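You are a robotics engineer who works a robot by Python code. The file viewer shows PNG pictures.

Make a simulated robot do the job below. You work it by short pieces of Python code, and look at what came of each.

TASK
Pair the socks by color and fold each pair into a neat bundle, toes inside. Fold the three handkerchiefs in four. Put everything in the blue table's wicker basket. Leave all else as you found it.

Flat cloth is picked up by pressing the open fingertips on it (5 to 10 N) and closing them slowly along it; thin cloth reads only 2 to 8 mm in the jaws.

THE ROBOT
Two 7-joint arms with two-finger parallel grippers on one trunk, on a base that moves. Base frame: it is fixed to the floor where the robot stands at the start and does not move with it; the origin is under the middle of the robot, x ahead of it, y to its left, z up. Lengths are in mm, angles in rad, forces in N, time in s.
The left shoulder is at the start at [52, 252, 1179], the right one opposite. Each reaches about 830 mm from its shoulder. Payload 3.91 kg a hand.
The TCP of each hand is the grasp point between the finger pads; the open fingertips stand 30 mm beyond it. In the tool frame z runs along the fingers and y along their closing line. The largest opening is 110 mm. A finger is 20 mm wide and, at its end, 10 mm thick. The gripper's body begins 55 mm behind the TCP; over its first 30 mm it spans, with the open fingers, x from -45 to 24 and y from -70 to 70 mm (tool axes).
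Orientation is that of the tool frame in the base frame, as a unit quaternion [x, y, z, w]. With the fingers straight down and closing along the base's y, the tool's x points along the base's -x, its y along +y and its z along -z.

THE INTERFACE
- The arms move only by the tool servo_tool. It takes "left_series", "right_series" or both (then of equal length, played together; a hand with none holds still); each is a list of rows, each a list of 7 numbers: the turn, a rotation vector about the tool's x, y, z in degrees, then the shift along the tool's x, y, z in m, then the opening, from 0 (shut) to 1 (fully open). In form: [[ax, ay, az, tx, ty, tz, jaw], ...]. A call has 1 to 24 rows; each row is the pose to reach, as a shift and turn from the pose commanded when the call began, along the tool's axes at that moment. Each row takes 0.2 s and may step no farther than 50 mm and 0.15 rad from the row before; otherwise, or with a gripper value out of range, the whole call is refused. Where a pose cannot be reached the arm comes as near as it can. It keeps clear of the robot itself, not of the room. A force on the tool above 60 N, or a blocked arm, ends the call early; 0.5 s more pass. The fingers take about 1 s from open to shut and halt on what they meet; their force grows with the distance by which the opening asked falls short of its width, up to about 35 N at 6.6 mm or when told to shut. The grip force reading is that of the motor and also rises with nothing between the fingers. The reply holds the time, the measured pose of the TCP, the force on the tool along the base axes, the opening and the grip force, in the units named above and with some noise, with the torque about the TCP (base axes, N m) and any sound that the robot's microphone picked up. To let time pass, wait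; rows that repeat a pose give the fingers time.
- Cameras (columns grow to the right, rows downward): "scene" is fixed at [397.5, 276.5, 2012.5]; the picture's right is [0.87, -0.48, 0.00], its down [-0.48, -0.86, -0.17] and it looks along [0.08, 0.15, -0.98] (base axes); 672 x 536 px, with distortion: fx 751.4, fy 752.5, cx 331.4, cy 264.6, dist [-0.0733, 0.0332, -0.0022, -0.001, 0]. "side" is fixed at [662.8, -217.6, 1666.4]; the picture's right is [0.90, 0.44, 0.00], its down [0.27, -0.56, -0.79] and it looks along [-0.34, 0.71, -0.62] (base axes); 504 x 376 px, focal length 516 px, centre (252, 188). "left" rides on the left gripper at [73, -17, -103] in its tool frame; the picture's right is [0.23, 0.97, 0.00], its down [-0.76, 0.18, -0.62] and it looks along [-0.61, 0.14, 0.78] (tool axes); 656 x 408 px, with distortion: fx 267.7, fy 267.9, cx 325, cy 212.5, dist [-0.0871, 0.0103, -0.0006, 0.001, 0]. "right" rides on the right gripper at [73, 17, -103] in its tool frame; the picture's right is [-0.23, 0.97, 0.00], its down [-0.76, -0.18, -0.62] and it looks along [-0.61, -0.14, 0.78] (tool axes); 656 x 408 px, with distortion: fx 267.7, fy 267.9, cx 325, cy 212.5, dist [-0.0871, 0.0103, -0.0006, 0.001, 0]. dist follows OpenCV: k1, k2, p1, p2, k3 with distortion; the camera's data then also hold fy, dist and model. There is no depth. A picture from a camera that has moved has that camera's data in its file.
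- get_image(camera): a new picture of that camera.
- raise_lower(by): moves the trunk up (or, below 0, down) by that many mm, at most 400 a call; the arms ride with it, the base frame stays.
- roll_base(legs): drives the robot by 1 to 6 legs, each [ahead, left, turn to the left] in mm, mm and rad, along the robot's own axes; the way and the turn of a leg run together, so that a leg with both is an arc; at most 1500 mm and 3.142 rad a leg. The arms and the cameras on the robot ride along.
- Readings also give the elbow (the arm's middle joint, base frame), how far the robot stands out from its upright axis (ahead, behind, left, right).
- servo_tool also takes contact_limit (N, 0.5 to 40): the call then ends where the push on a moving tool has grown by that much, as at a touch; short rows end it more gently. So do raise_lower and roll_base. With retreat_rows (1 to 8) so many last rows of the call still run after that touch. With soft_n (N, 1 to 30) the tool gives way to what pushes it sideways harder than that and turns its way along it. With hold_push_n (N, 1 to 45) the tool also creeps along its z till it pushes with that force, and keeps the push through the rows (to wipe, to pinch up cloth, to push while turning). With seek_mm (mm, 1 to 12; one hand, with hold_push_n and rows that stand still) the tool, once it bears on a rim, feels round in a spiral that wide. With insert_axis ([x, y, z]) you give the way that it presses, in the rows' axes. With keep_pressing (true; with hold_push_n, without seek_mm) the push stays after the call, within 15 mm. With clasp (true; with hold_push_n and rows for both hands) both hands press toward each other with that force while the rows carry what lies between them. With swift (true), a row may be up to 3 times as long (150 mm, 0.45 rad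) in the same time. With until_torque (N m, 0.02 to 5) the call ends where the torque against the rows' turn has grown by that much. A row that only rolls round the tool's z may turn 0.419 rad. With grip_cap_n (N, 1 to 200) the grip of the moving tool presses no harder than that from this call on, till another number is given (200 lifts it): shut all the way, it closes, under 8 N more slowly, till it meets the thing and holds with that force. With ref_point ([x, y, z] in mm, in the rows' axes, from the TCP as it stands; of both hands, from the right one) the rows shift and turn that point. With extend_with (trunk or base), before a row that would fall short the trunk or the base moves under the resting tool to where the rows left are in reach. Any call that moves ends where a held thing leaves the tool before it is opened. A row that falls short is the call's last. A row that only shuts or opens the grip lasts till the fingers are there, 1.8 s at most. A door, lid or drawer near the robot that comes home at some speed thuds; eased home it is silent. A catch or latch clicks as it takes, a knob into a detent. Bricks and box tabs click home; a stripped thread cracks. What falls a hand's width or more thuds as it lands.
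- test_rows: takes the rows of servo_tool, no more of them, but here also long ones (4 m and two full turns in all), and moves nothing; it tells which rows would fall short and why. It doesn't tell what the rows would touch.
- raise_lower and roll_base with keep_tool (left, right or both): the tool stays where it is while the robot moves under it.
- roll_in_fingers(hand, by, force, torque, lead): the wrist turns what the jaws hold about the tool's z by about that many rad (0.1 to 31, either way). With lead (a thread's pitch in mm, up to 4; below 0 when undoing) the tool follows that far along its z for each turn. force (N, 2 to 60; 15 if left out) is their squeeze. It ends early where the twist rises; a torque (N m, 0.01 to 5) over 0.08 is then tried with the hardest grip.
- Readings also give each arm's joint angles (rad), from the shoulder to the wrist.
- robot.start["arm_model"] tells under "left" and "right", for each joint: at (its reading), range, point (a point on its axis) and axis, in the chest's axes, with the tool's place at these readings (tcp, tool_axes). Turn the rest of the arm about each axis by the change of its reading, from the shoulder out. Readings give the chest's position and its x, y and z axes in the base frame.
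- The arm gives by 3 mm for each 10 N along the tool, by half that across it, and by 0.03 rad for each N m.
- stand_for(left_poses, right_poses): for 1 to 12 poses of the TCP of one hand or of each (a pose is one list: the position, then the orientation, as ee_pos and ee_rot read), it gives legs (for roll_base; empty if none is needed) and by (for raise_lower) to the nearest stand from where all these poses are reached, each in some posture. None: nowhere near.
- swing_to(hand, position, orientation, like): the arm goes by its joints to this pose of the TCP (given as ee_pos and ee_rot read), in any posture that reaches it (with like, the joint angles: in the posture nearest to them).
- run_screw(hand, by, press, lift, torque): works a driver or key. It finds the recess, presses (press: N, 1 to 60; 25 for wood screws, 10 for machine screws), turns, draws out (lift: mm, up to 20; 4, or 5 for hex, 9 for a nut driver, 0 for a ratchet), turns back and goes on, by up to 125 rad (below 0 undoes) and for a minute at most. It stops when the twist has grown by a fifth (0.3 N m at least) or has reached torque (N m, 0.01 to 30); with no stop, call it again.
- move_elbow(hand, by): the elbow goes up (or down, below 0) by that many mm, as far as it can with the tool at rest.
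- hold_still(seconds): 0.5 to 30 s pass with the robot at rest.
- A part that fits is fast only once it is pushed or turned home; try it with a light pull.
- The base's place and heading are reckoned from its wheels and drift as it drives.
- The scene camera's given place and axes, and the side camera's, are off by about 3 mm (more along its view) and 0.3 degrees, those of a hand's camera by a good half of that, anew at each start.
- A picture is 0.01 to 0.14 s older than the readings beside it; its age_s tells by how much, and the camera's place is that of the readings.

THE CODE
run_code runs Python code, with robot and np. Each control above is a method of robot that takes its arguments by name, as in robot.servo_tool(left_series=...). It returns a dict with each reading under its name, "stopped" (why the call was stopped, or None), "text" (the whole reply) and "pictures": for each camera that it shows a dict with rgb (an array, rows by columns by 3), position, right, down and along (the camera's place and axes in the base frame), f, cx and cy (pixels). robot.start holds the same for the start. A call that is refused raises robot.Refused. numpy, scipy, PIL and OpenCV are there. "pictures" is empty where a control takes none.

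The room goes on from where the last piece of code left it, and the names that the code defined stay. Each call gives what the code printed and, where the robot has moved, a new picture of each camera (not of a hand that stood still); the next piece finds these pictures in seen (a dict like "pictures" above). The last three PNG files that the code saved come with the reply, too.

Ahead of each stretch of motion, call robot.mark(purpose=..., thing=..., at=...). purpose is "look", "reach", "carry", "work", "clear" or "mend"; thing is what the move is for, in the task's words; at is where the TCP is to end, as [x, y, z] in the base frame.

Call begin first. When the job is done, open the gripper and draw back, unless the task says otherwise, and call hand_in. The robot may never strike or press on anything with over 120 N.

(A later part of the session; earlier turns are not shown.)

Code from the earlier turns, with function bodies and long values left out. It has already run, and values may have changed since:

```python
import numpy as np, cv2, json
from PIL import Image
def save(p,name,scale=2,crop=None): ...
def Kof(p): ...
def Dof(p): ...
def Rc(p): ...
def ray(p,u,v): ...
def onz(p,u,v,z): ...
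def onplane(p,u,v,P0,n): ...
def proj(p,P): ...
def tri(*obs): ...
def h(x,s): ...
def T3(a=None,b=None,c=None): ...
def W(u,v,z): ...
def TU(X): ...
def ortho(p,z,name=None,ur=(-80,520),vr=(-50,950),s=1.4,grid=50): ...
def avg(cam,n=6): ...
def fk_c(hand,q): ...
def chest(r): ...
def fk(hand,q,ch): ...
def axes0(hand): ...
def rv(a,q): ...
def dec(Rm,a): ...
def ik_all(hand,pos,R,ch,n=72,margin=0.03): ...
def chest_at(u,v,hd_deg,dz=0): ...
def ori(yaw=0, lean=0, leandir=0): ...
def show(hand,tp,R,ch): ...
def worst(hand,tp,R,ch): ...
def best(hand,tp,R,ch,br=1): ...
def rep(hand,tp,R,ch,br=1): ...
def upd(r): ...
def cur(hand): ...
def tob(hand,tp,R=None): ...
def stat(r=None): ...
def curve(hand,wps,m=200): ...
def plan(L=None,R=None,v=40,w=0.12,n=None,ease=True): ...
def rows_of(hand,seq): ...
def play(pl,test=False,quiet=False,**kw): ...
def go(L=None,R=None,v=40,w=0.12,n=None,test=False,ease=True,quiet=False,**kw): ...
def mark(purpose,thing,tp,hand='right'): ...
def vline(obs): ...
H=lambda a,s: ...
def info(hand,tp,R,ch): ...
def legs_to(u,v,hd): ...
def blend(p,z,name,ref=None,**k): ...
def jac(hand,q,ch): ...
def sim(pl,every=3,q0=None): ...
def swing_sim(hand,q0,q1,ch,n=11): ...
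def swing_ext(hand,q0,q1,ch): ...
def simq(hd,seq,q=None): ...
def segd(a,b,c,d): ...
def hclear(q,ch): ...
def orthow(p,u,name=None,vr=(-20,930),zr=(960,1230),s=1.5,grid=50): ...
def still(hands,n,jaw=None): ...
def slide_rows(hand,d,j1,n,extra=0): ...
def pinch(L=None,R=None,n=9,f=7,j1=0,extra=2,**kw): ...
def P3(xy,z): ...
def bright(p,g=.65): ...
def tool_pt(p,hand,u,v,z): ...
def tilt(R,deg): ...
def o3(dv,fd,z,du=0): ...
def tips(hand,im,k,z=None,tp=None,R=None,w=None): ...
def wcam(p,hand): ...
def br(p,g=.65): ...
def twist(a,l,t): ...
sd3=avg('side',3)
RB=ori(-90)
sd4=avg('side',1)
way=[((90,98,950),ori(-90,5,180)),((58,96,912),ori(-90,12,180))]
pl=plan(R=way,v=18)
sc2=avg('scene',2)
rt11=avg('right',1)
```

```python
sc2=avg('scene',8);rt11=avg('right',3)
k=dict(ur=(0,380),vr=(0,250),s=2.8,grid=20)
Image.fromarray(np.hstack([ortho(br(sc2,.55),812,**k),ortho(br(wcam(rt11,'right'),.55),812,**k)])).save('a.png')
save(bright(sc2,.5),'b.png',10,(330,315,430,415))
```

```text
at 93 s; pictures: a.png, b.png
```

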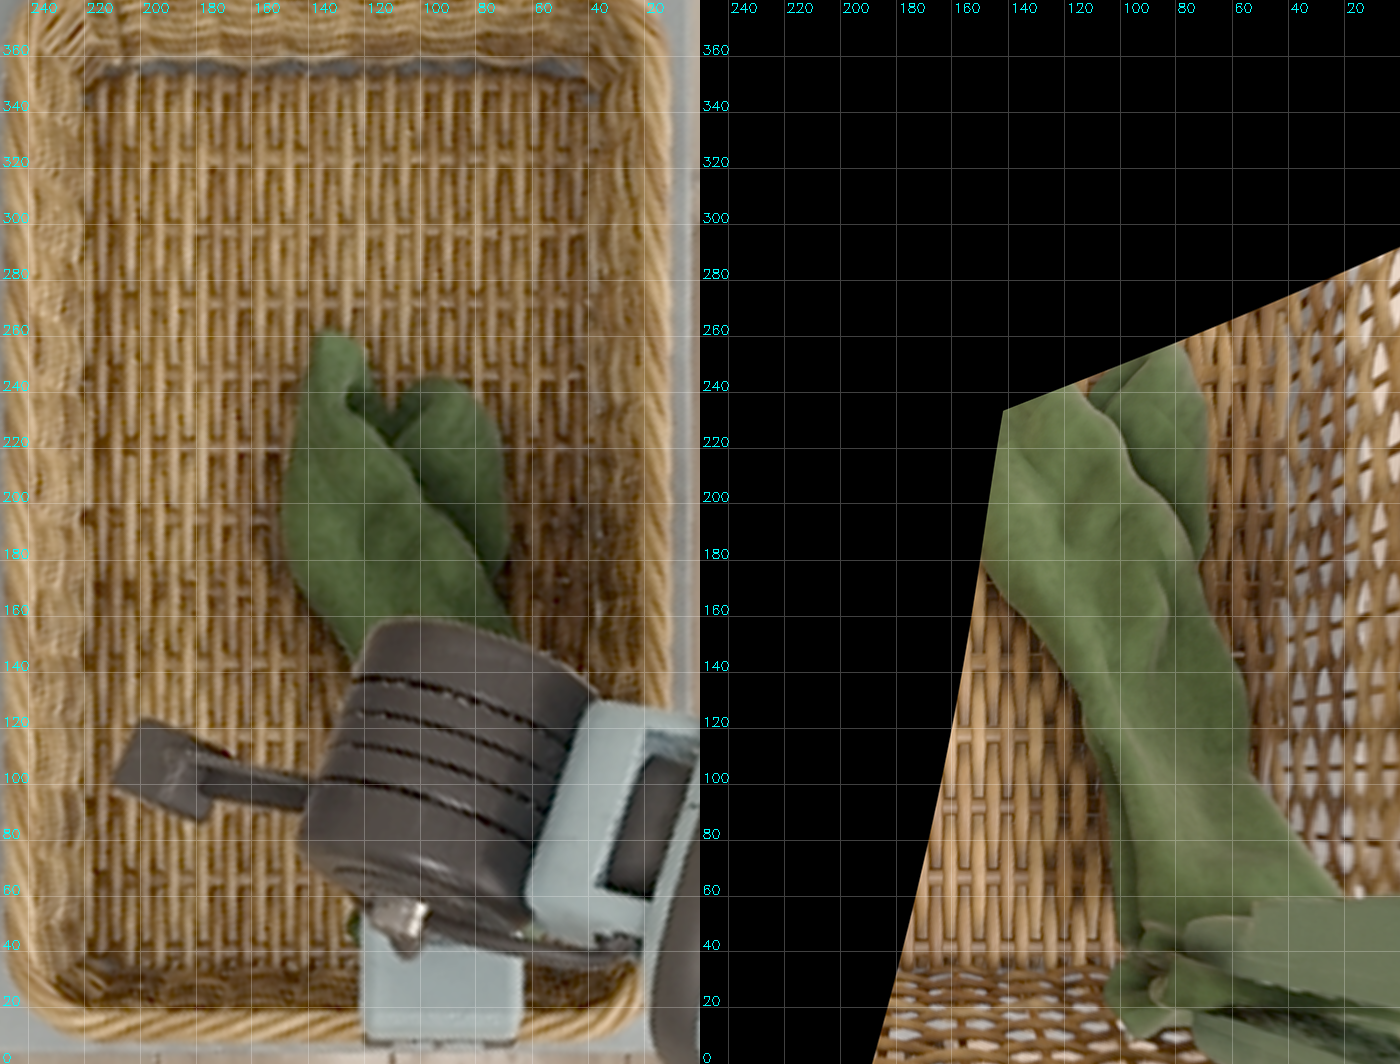

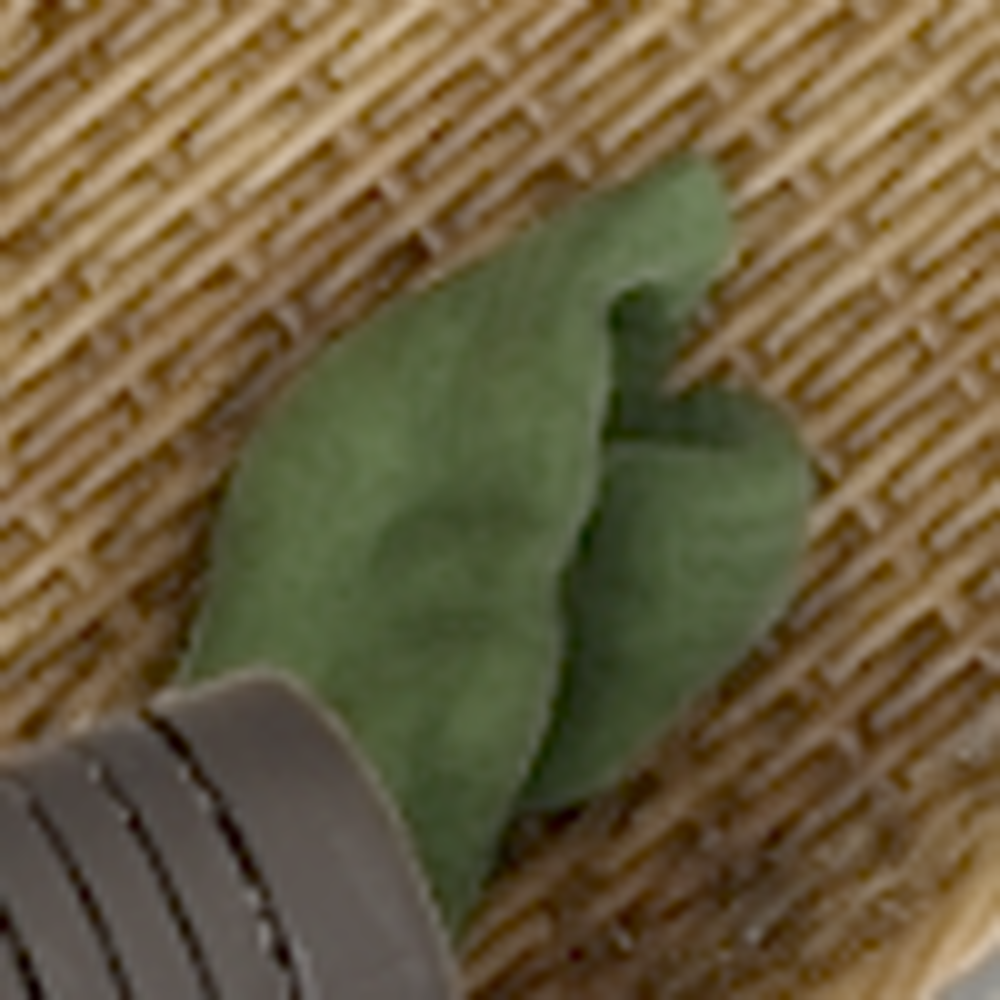

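```python
way=[((90,98,1000),ori(-90,8,180)),((85,100,1110),RB),((40,100,1195),RB),((-45,100,1200),RB),((-48,100,1120),ori(-90,8,180)),((-40,102,1020),ori(-90,22,180)),((-10,104,950),ori(-90,28,180))]
pl=plan(R=way,v=35);play(pl,test=True);sim(pl,2)
```

```text
20 rows: every row is in reach
right 0 [ 68.  97. 929.] err 0.0 el [ -11. -179. 1178.] wr [ 111.   98. 1116.] [ 2.02  1.3  -1.85  2.14 -1.49  1.44 -0.34]
right 2 [ 90.  98. 994.] err 0.0 el [ -11. -178. 1190.] wr [ 122.  100. 1182.] [ 2.08  1.3  -1.7   2.12 -1.41  1.59 -0.35]
right 4 [  88.   99. 1063.] err 0.0 el [ -14. -180. 1205.] wr [ 105.  101. 1252.] [ 2.18  1.3  -1.57  2.16 -1.35  1.73 -0.29]
right 6 [  81.  100. 1131.] err 0.0 el [ -11. -174. 1224.] wr [  86.  102. 1321.] [ 2.3   1.27 -1.48  2.15 -1.25  1.86 -0.24]
right 8 [  45.  100. 1193.] err 0.0 el [ -11. -169. 1248.] wr [  50.  102. 1383.] [ 2.44  1.23 -1.4   2.15 -1.06  1.98 -0.13]
right 10 [ -31.  100. 1200.] err 0.0 el [ -21. -176. 1255.] wr [ -26.  102. 1390.] [ 2.51  1.25 -1.31  2.35 -0.86  1.96  0.1 ]
right 12 [ -47.  100. 1164.] err 0.0 el [ -25. -184. 1237.] wr [ -28.  102. 1354.] [ 2.41  1.3  -1.31  2.44 -0.86  1.89  0.12]
right 14 [ -47.  100. 1087.] err 0.0 el [ -34. -197. 1205.] wr [-1.000e+00  1.020e+02  1.272e+03] [ 2.18  1.38 -1.41  2.5  -1.01  1.76  0.03]
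right 16 [ -40.  102. 1019.] err 0.0 el [ -32. -197. 1182.] wr [  37.  104. 1195.] [ 1.98  1.38 -1.53  2.43 -1.14  1.65 -0.1 ]
right 18 [-17. 104. 962.] err 0.0 el [ -20. -187. 1165.] wr [  74.  106. 1132.] [ 1.83  1.33 -1.6   2.28 -1.24  1.58 -0.23]
right 19 [-10. 104. 950.] err 0.0 el [ -16. -183. 1160.] wr [  84.  106. 1118.] [ 1.8   1.32 -1.61  2.24 -1.25  1.57 -0.27]
at 93 s; pictures: scene, side
```

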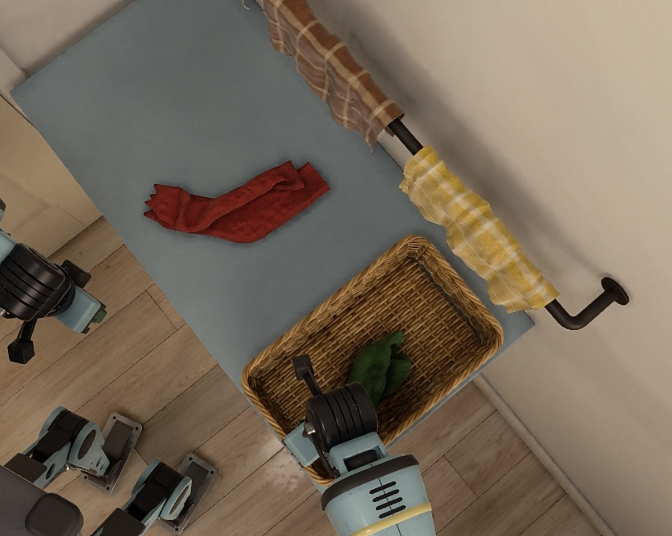

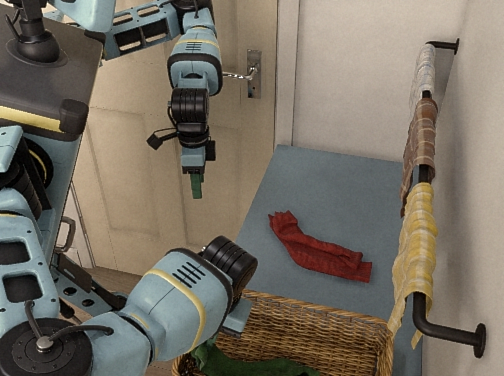

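```python
way=[((90,98,1000),ori(-90,8,180)),((85,100,1110),RB),((40,100,1195),RB),((-42,100,1200),ori(-90,3,180)),((-44,100,1120),ori(-90,12,180)),((-36,102,1020),ori(-90,25,180)),((-5,104,955),ori(-90,30,180))]
pl=plan(R=way,v=30)
mark('mend','green socks',(-5,104,955));r=play(pl)
```

```text
t 97.7 stopped None
  left [-91.4 455.4 960. ] F [0.6, 0.0, -0.3] w 49.0 g 0.0 el [-184.  736. 1237.] q [ 2.17  0.37 -1.87  2.16 -1.52  1.28 -1.51]
  right [ -4.4 103.8 954.5] F [-0.5, 0.2, -0.2] w 6.7 g 10.1 el [ -10. -177. 1184.] q [ 2.09  1.29 -1.92  2.2  -1.18  1.52 -0.32]
  # right joints allow a turn about the tool's z of: [3.316, -2.618]
at 98 s; pictures: scene, right, side
```

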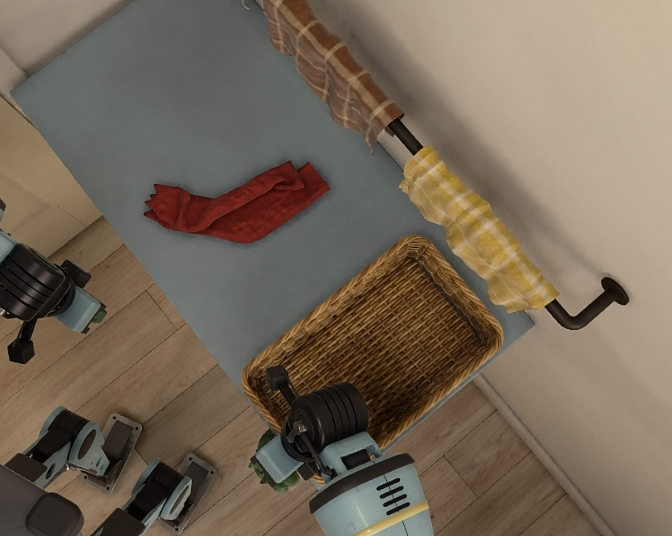

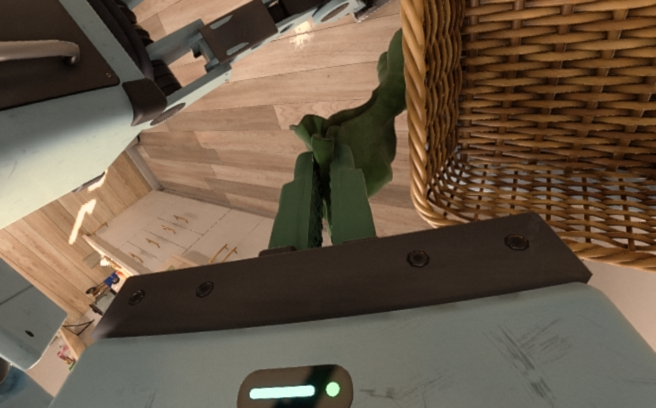

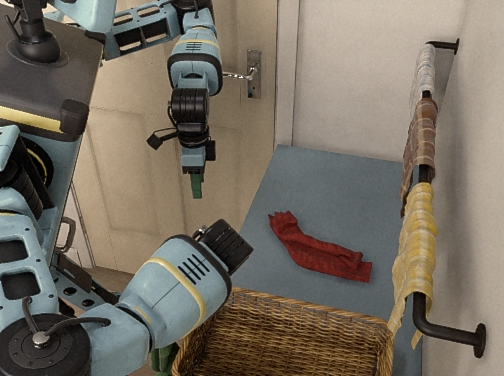

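```python
way=[((50,104,930),ori(-90,28,180)),((150,104,912),ori(-90,15,180)),((235,104,898),RB)]
pl=plan(R=way,v=20);play(pl,test=True)
mark('work','green socks',(235,104,898));r=play(pl)
sc2=avg('scene',3);rt11=avg('right',1)
save(bright(sc2),'b.png',4,(230,230,510,500));save(bright(rt11),'c.png',3,(0,0,420,260))
```

```text
14 rows: every row is in reach
t 103.1 stopped None
  left [-91.4 455.4 959.9] F [0.3, 0.2, -0.1] w 49.0 g 0.1 el [-183.  737. 1236.] q [ 2.18  0.37 -1.86  2.16 -1.52  1.28 -1.5 ]
  right [233.9 103.5 898.1] F [-0.7, -0.1, 0.4] w 6.7 g 9.6 el [  42. -114. 1180.] q [ 2.04  1.05 -1.94  1.6  -1.54  1.27 -0.62]
  # right joints allow a turn about the tool's z of: [3.491, -2.269]
at 103 s; pictures: scene, right, side, b.png, c.png
```

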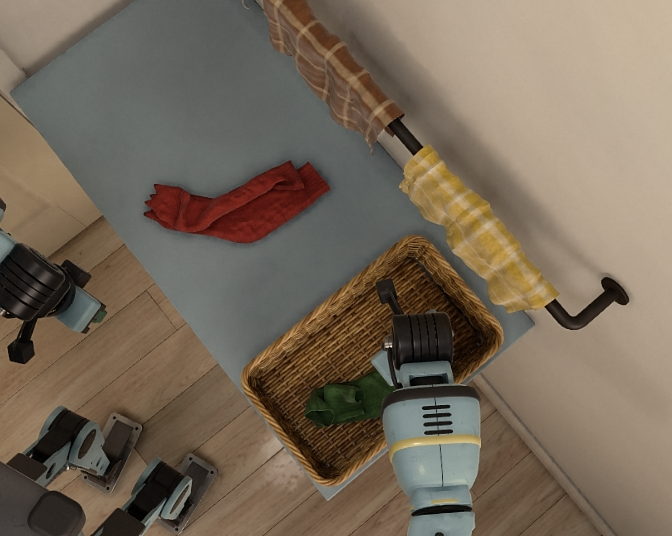

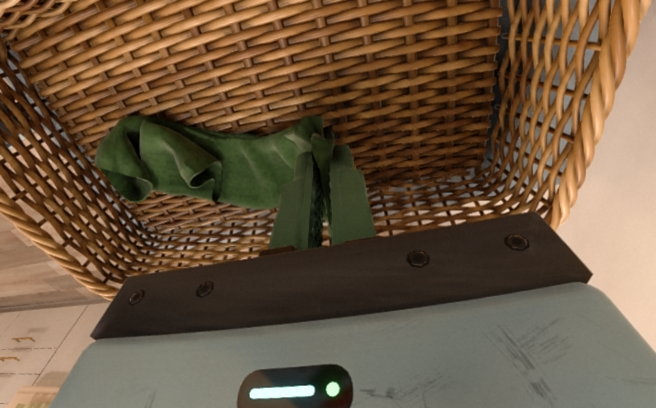

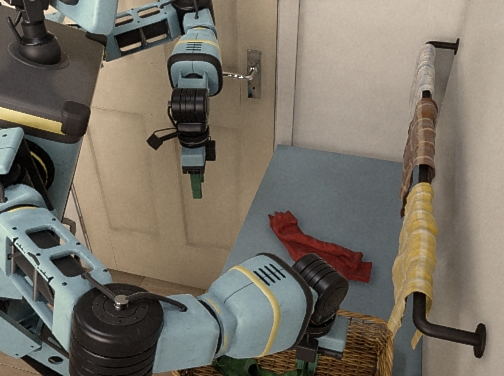

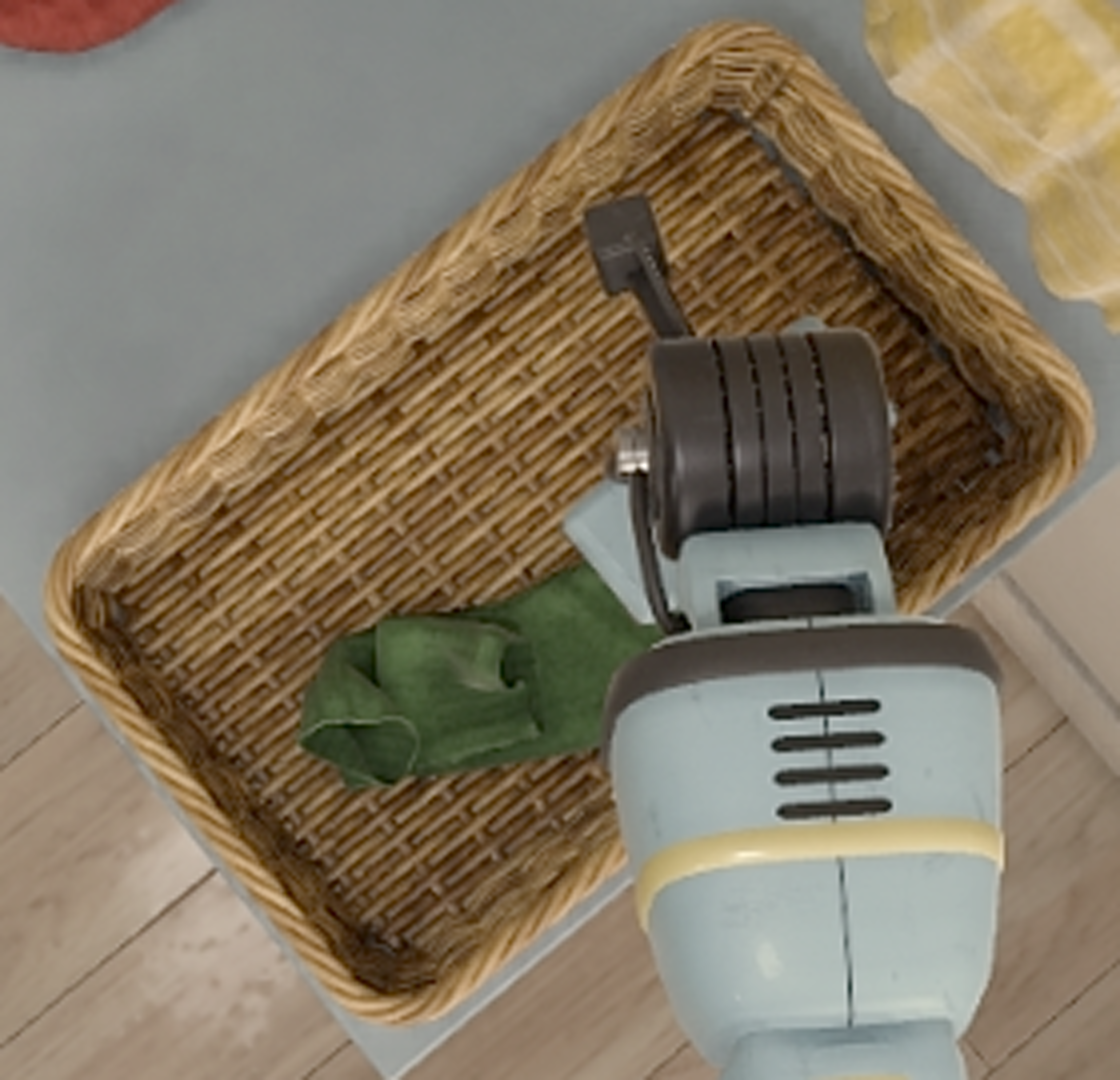

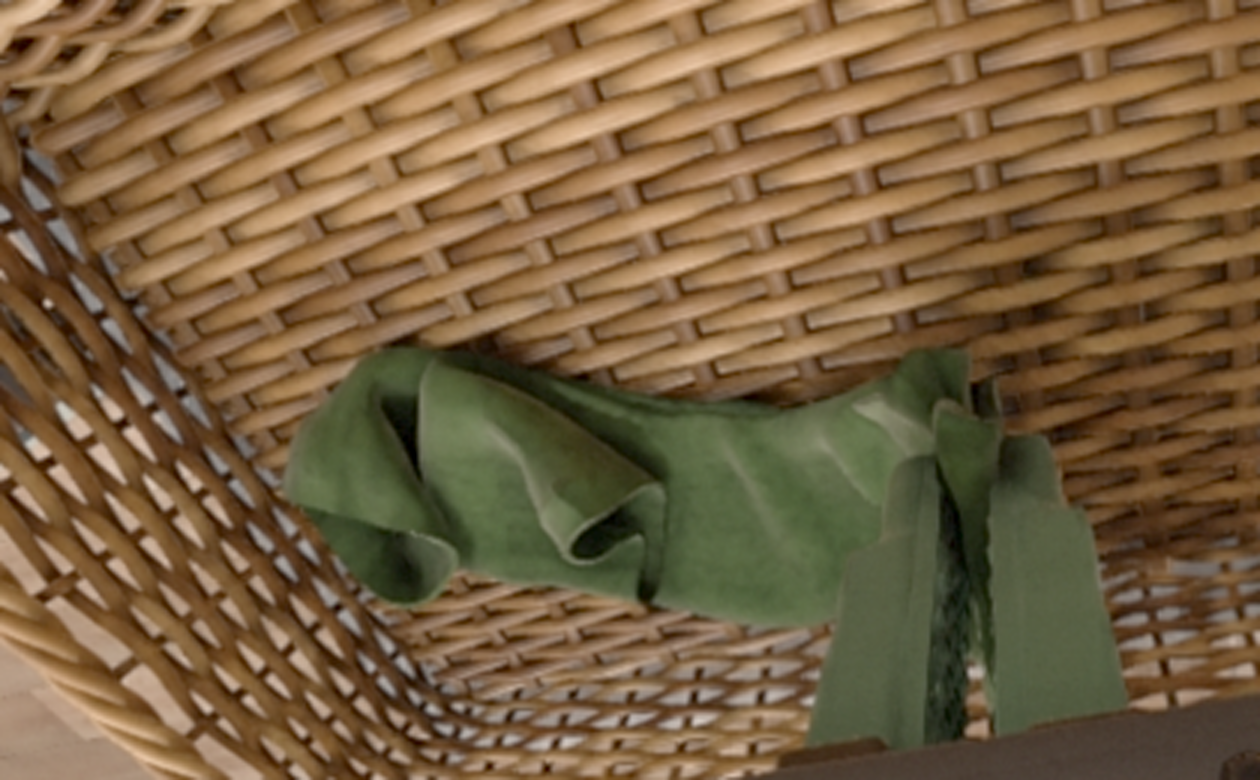

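```python
way=[((215,104,960),RB),((160,106,1045),RB)]
mark('mend','green socks',(160,106,1045));r=go(R=way,v=25)
sc2=avg('scene',3);rt11=avg('right',1);sd4=avg('side',2)
save(bright(sd4),'b.png',4,(170,200,420,376));save(bright(rt11),'c.png',4,(120,0,420,220))
```

```text
t 105.3 stopped None
  left [-91.5 455.4 959.9] F [0.1, -0.1, -0.2] w 49.0 g 0.1 el [-183.  737. 1235.] q [ 2.18  0.37 -1.86  2.16 -1.52  1.28 -1.5 ]
  right [ 160.8  105.5 1045.8] F [-0.5, 0.3, -0.3] w 6.7 g 9.4 el [   6. -157. 1222.] q [ 2.34  1.2  -1.84  1.93 -1.41  1.6  -0.45]
  # right joints allow a turn about the tool's z of: [3.491, -2.443]
at 106 s; pictures: scene, right, side, b.png, c.png
```

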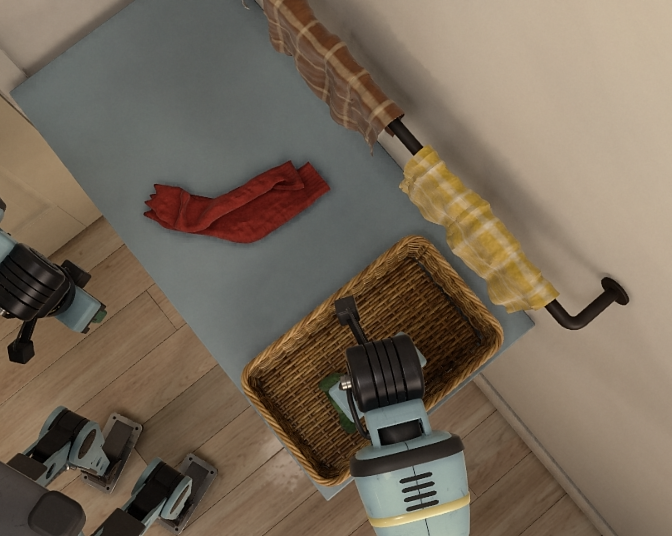

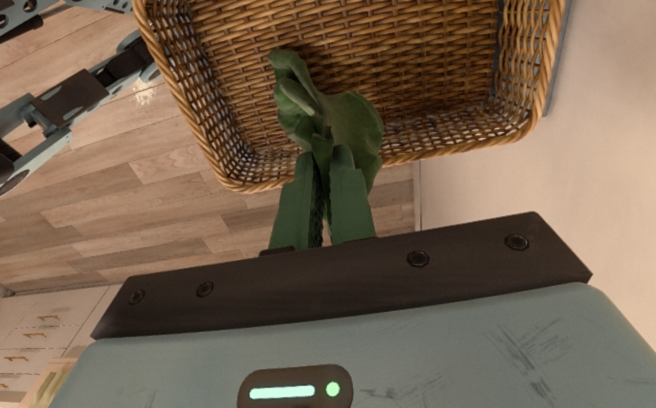

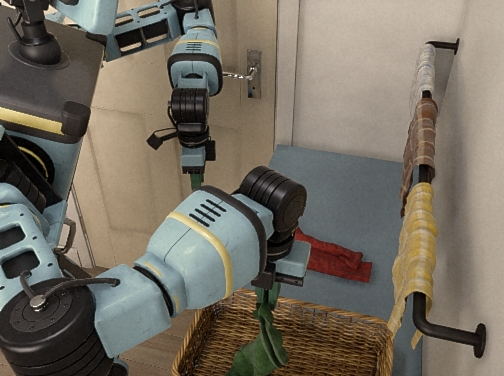

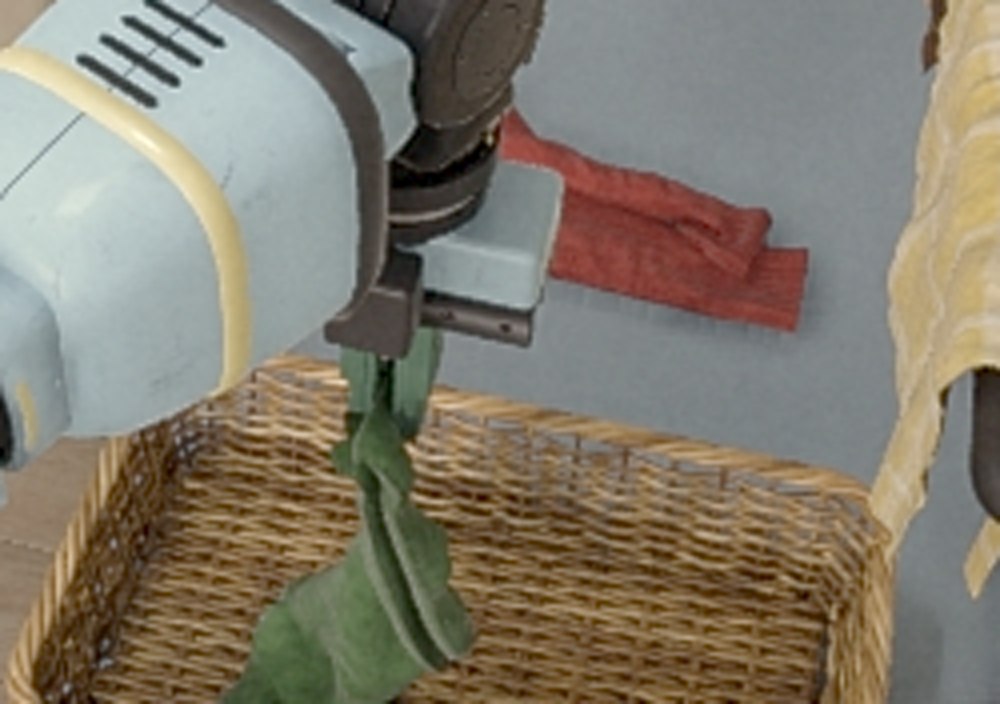

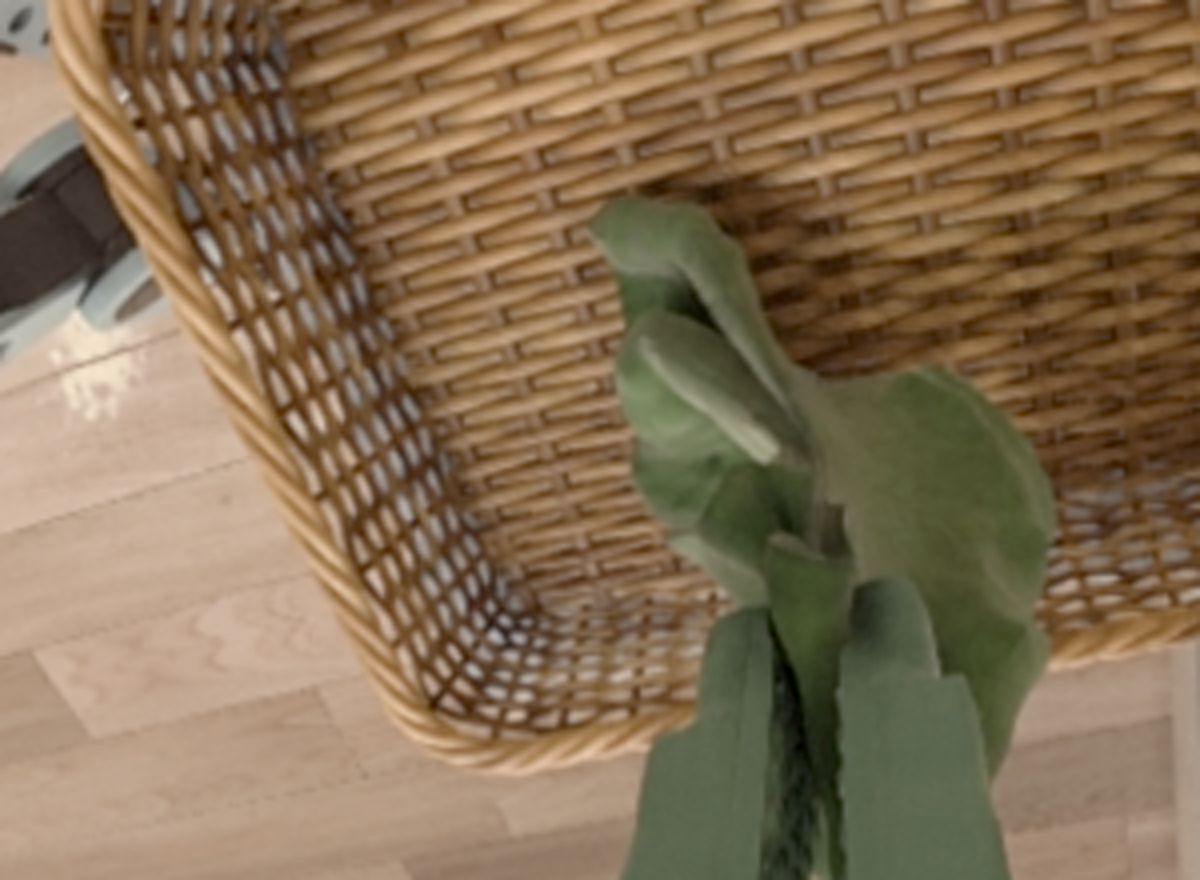

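```python
way=[((225,112,1005),RB),((285,124,945),ori(-90,12,0)),((318,124,905),ori(-90,20,0))]
pl=plan(R=way,v=20);play(pl,test=True)
mark('work','green socks',(318,124,905));r=play(pl)
sc2=avg('scene',3);rt11=avg('right',1)
save(bright(sc2),'b.png',4,(230,230,510,500));save(bright(rt11),'c.png',3,(0,0,420,260))
```

```text
12 rows: every row is in reach
t 108.4 stopped None
  left [-91.5 455.4 959.9] F [0.4, -0.1, 0.0] w 49.0 g 0.0 el [-184.  736. 1237.] q [ 2.17  0.37 -1.87  2.16 -1.52  1.28 -1.51]
  right [318.6 124.3 903.7] F [-0.4, 0.0, 0.3] w 6.5 g 9.2 el [  58.  -87. 1176.] q [ 2.    0.95 -1.92  1.48 -1.84  1.06 -0.52]
  # right joints allow a turn about the tool's z of: [3.491, -2.443]
at 109 s; pictures: scene, right, side, b.png, c.png
```

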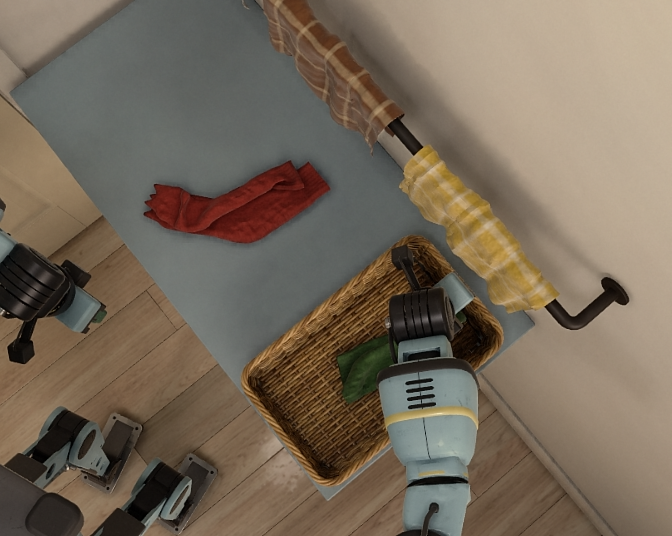

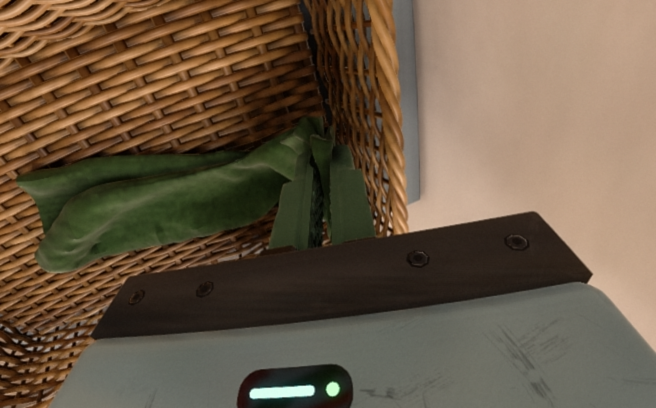

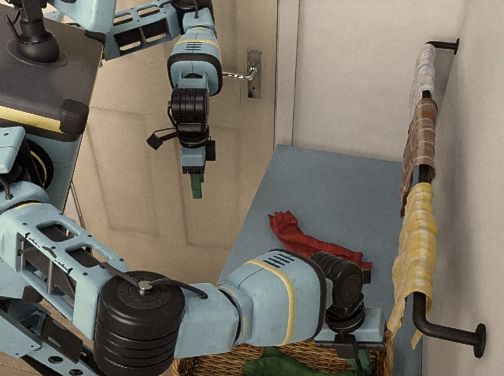

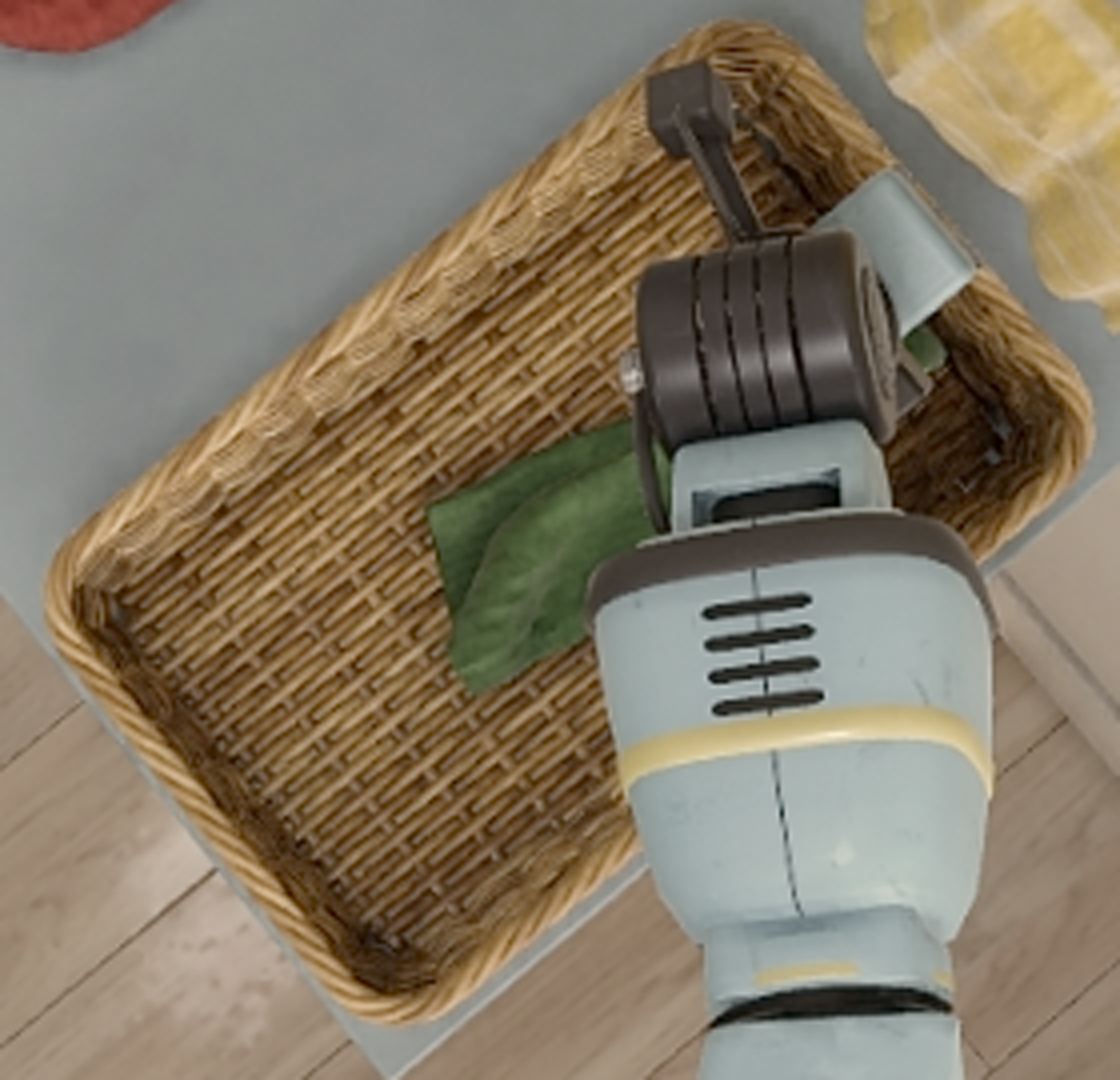

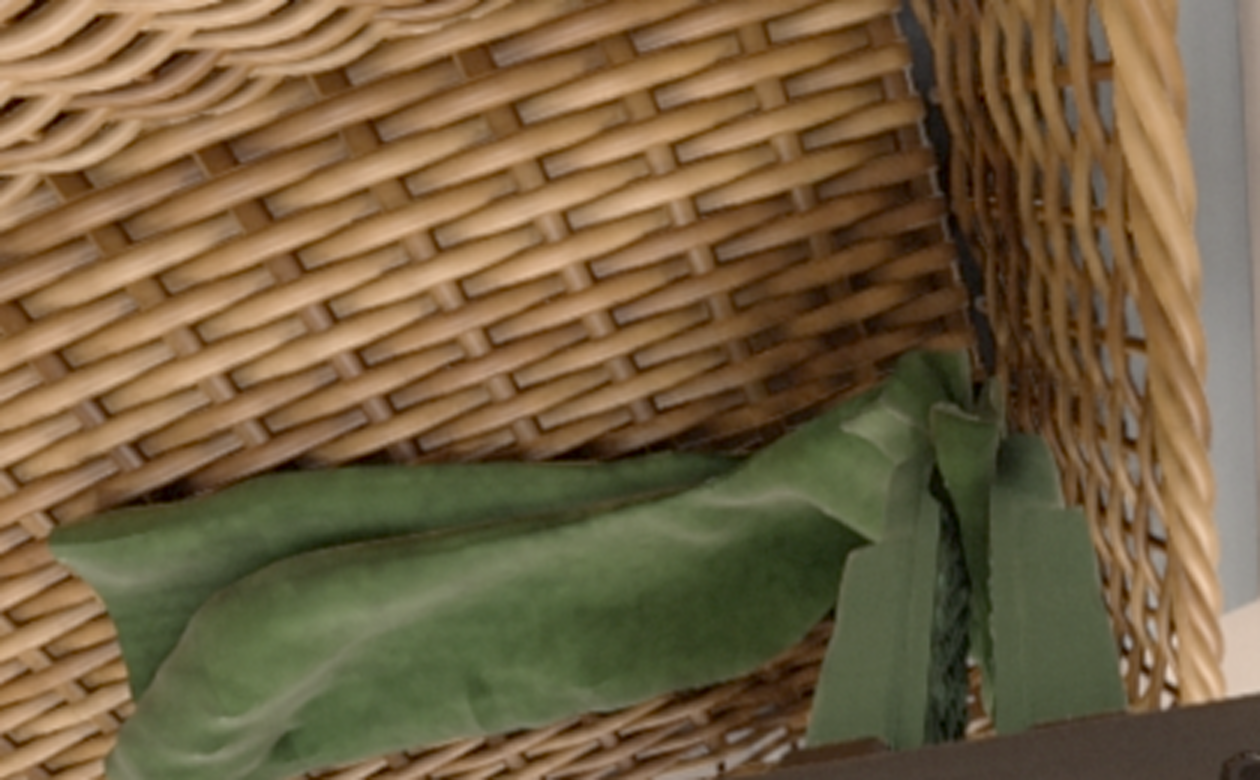

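```python
rt11=avg('right',3)
k=dict(ur=(0,380),vr=(0,250),s=2.8,grid=20)
Image.fromarray(np.hstack([ortho(br(sc2,.55),812,**k),ortho(br(wcam(rt11,'right'),.55),812,**k)])).save('a.png')
print(tri((wcam(rt11,'right'),17,181),(sc2,230+h(430,4),230+h(508,4))),TU(tri((wcam(rt11,'right'),17,181),(sc2,230+h(430,4),230+h(508,4)))[0]))
```

```text
(array([435.8, 328.9, 825.7]), [1.1, 1.1]) [156.81017354 166.76696158 825.7       ]
at 109 s; pictures: a.png
```

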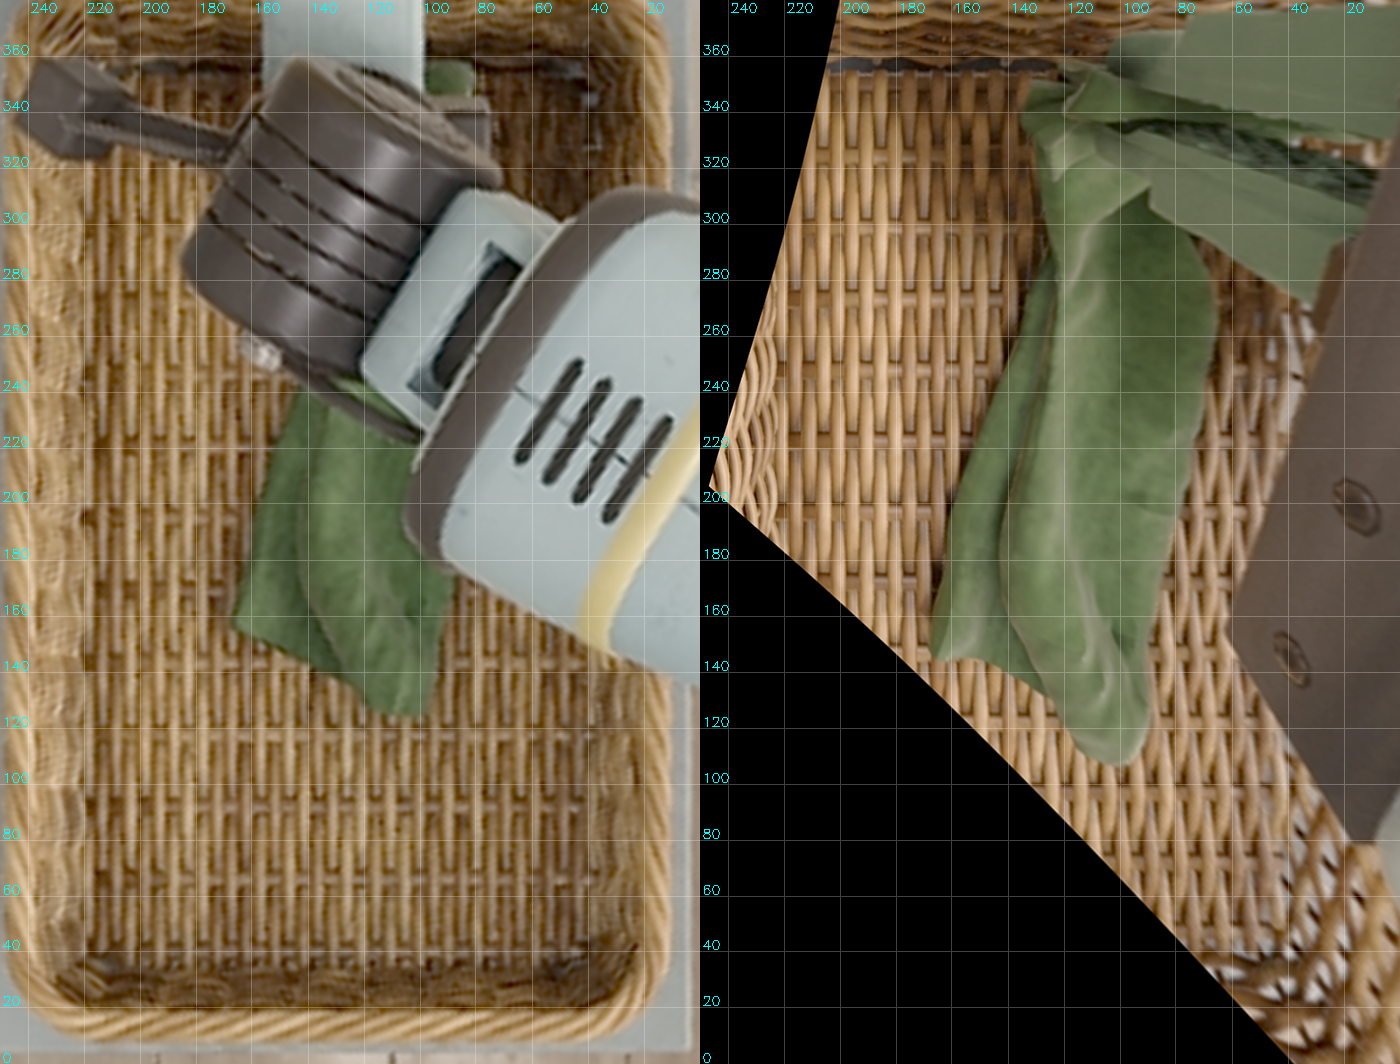

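```python
def tipp(tp,R): return TU(W(*tp)-30*R[:,2])
R1=ori(-90,22,0);R2=ori(-90,30,0)
way=[(tipp((334,118,862),R1),R1),(tipp((318,114,856),R1),R1),(tipp((294,110,846),R2),R2)]
r=go(R=way,v=10,quiet=True)
r=go(R=[(tipp((283,109,826),R2),R2)],n=4,ease=False,contact_limit=2.5)
rt11=avg('right',2);save(bright(rt11),'c.png',3,(60,0,480,260))
```

```text
t 112.4 stopped None
  left [-91.6 455.4 959.9] F [0.4, 0.1, -0.1] w 49.0 g 0.0 el [-183.  737. 1236.] q [ 2.18  0.37 -1.87  2.16 -1.52  1.28 -1.51]
  right [267.9 109.2 852.3] F [-1.2, 0.1, 1.3] w 6.2 g 8.7 el [  36. -124. 1156.] q [ 1.92  1.08 -2.    1.78 -2.28  0.96 -0.14]
  # right joints allow a turn about the tool's z of: [3.316, -3.142]
at 113 s; pictures: scene, right, side, c.png
```

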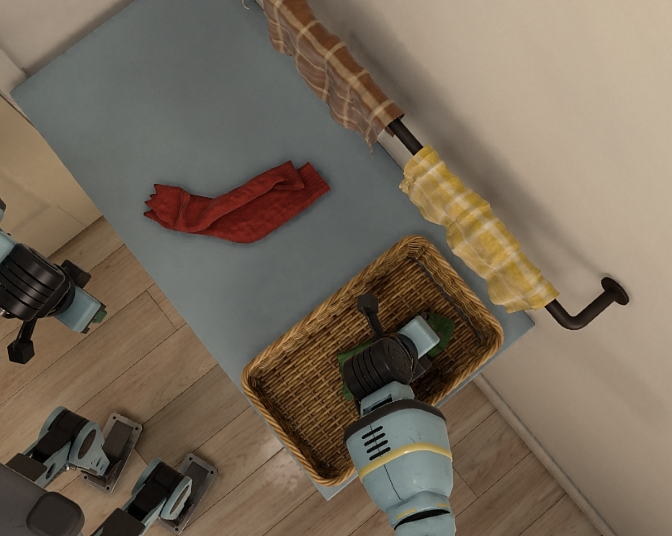

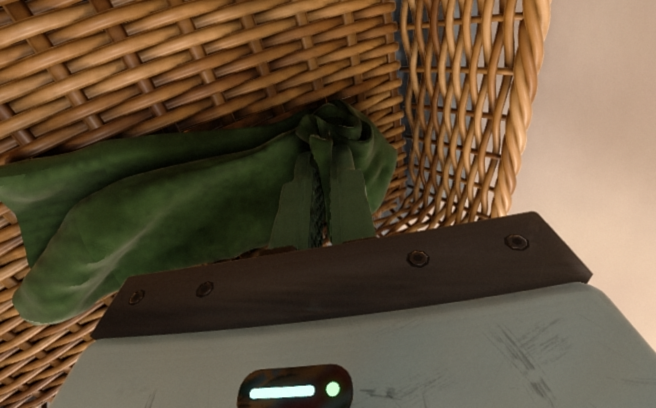

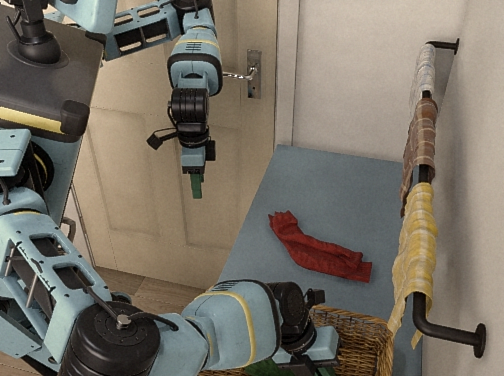

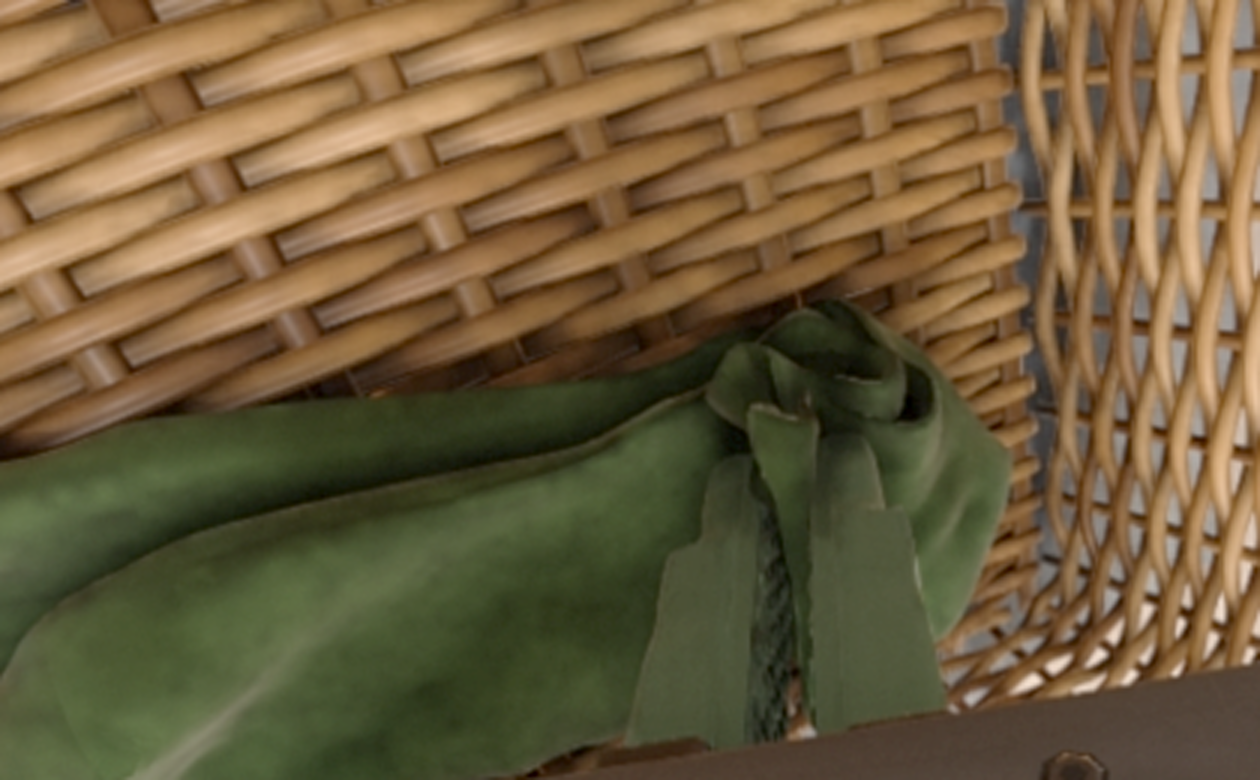

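```python
mark('clear','green socks',(160,122,880))
way=[(tipp((280,109,832),R2),R2,22),(tipp((258,110,842),R2),R2,28),((215,116,895),ori(-100,15,0),30),((160,124,880),ori(-108),30)]
r=go(R=way,v=16,w=.1)
rt11=avg('right',3);sc2=avg('scene',4)
k=dict(ur=(80,380),vr=(20,220),s=3.4,grid=20)
Image.fromarray(np.hstack([ortho(br(sc2,.55),820,**k),tips('right',ortho(br(wcam(rt11,'right'),.55),820,**k),k)])).save('a.png')
save(bright(rt11),'c.png',3,(190,0,620,260))
```

```text
t 115.8 stopped None
  left [-91.6 455.3 960. ] F [0.4, 0.1, -0.2] w 49.0 g 0.1 el [-183.  737. 1237.] q [ 2.17  0.37 -1.87  2.16 -1.52  1.28 -1.51]
  right [159.5 124.3 879.9] F [-0.8, 0.3, 0.1] w 28.1 g 0.0 el [  30. -132. 1171.] q [ 1.98  1.11 -1.93  1.89 -1.68  1.25 -0.06]
  # right joints allow a turn about the tool's z of: [2.967, -2.793]
at 116 s; pictures: scene, right, side, a.png, c.png
```

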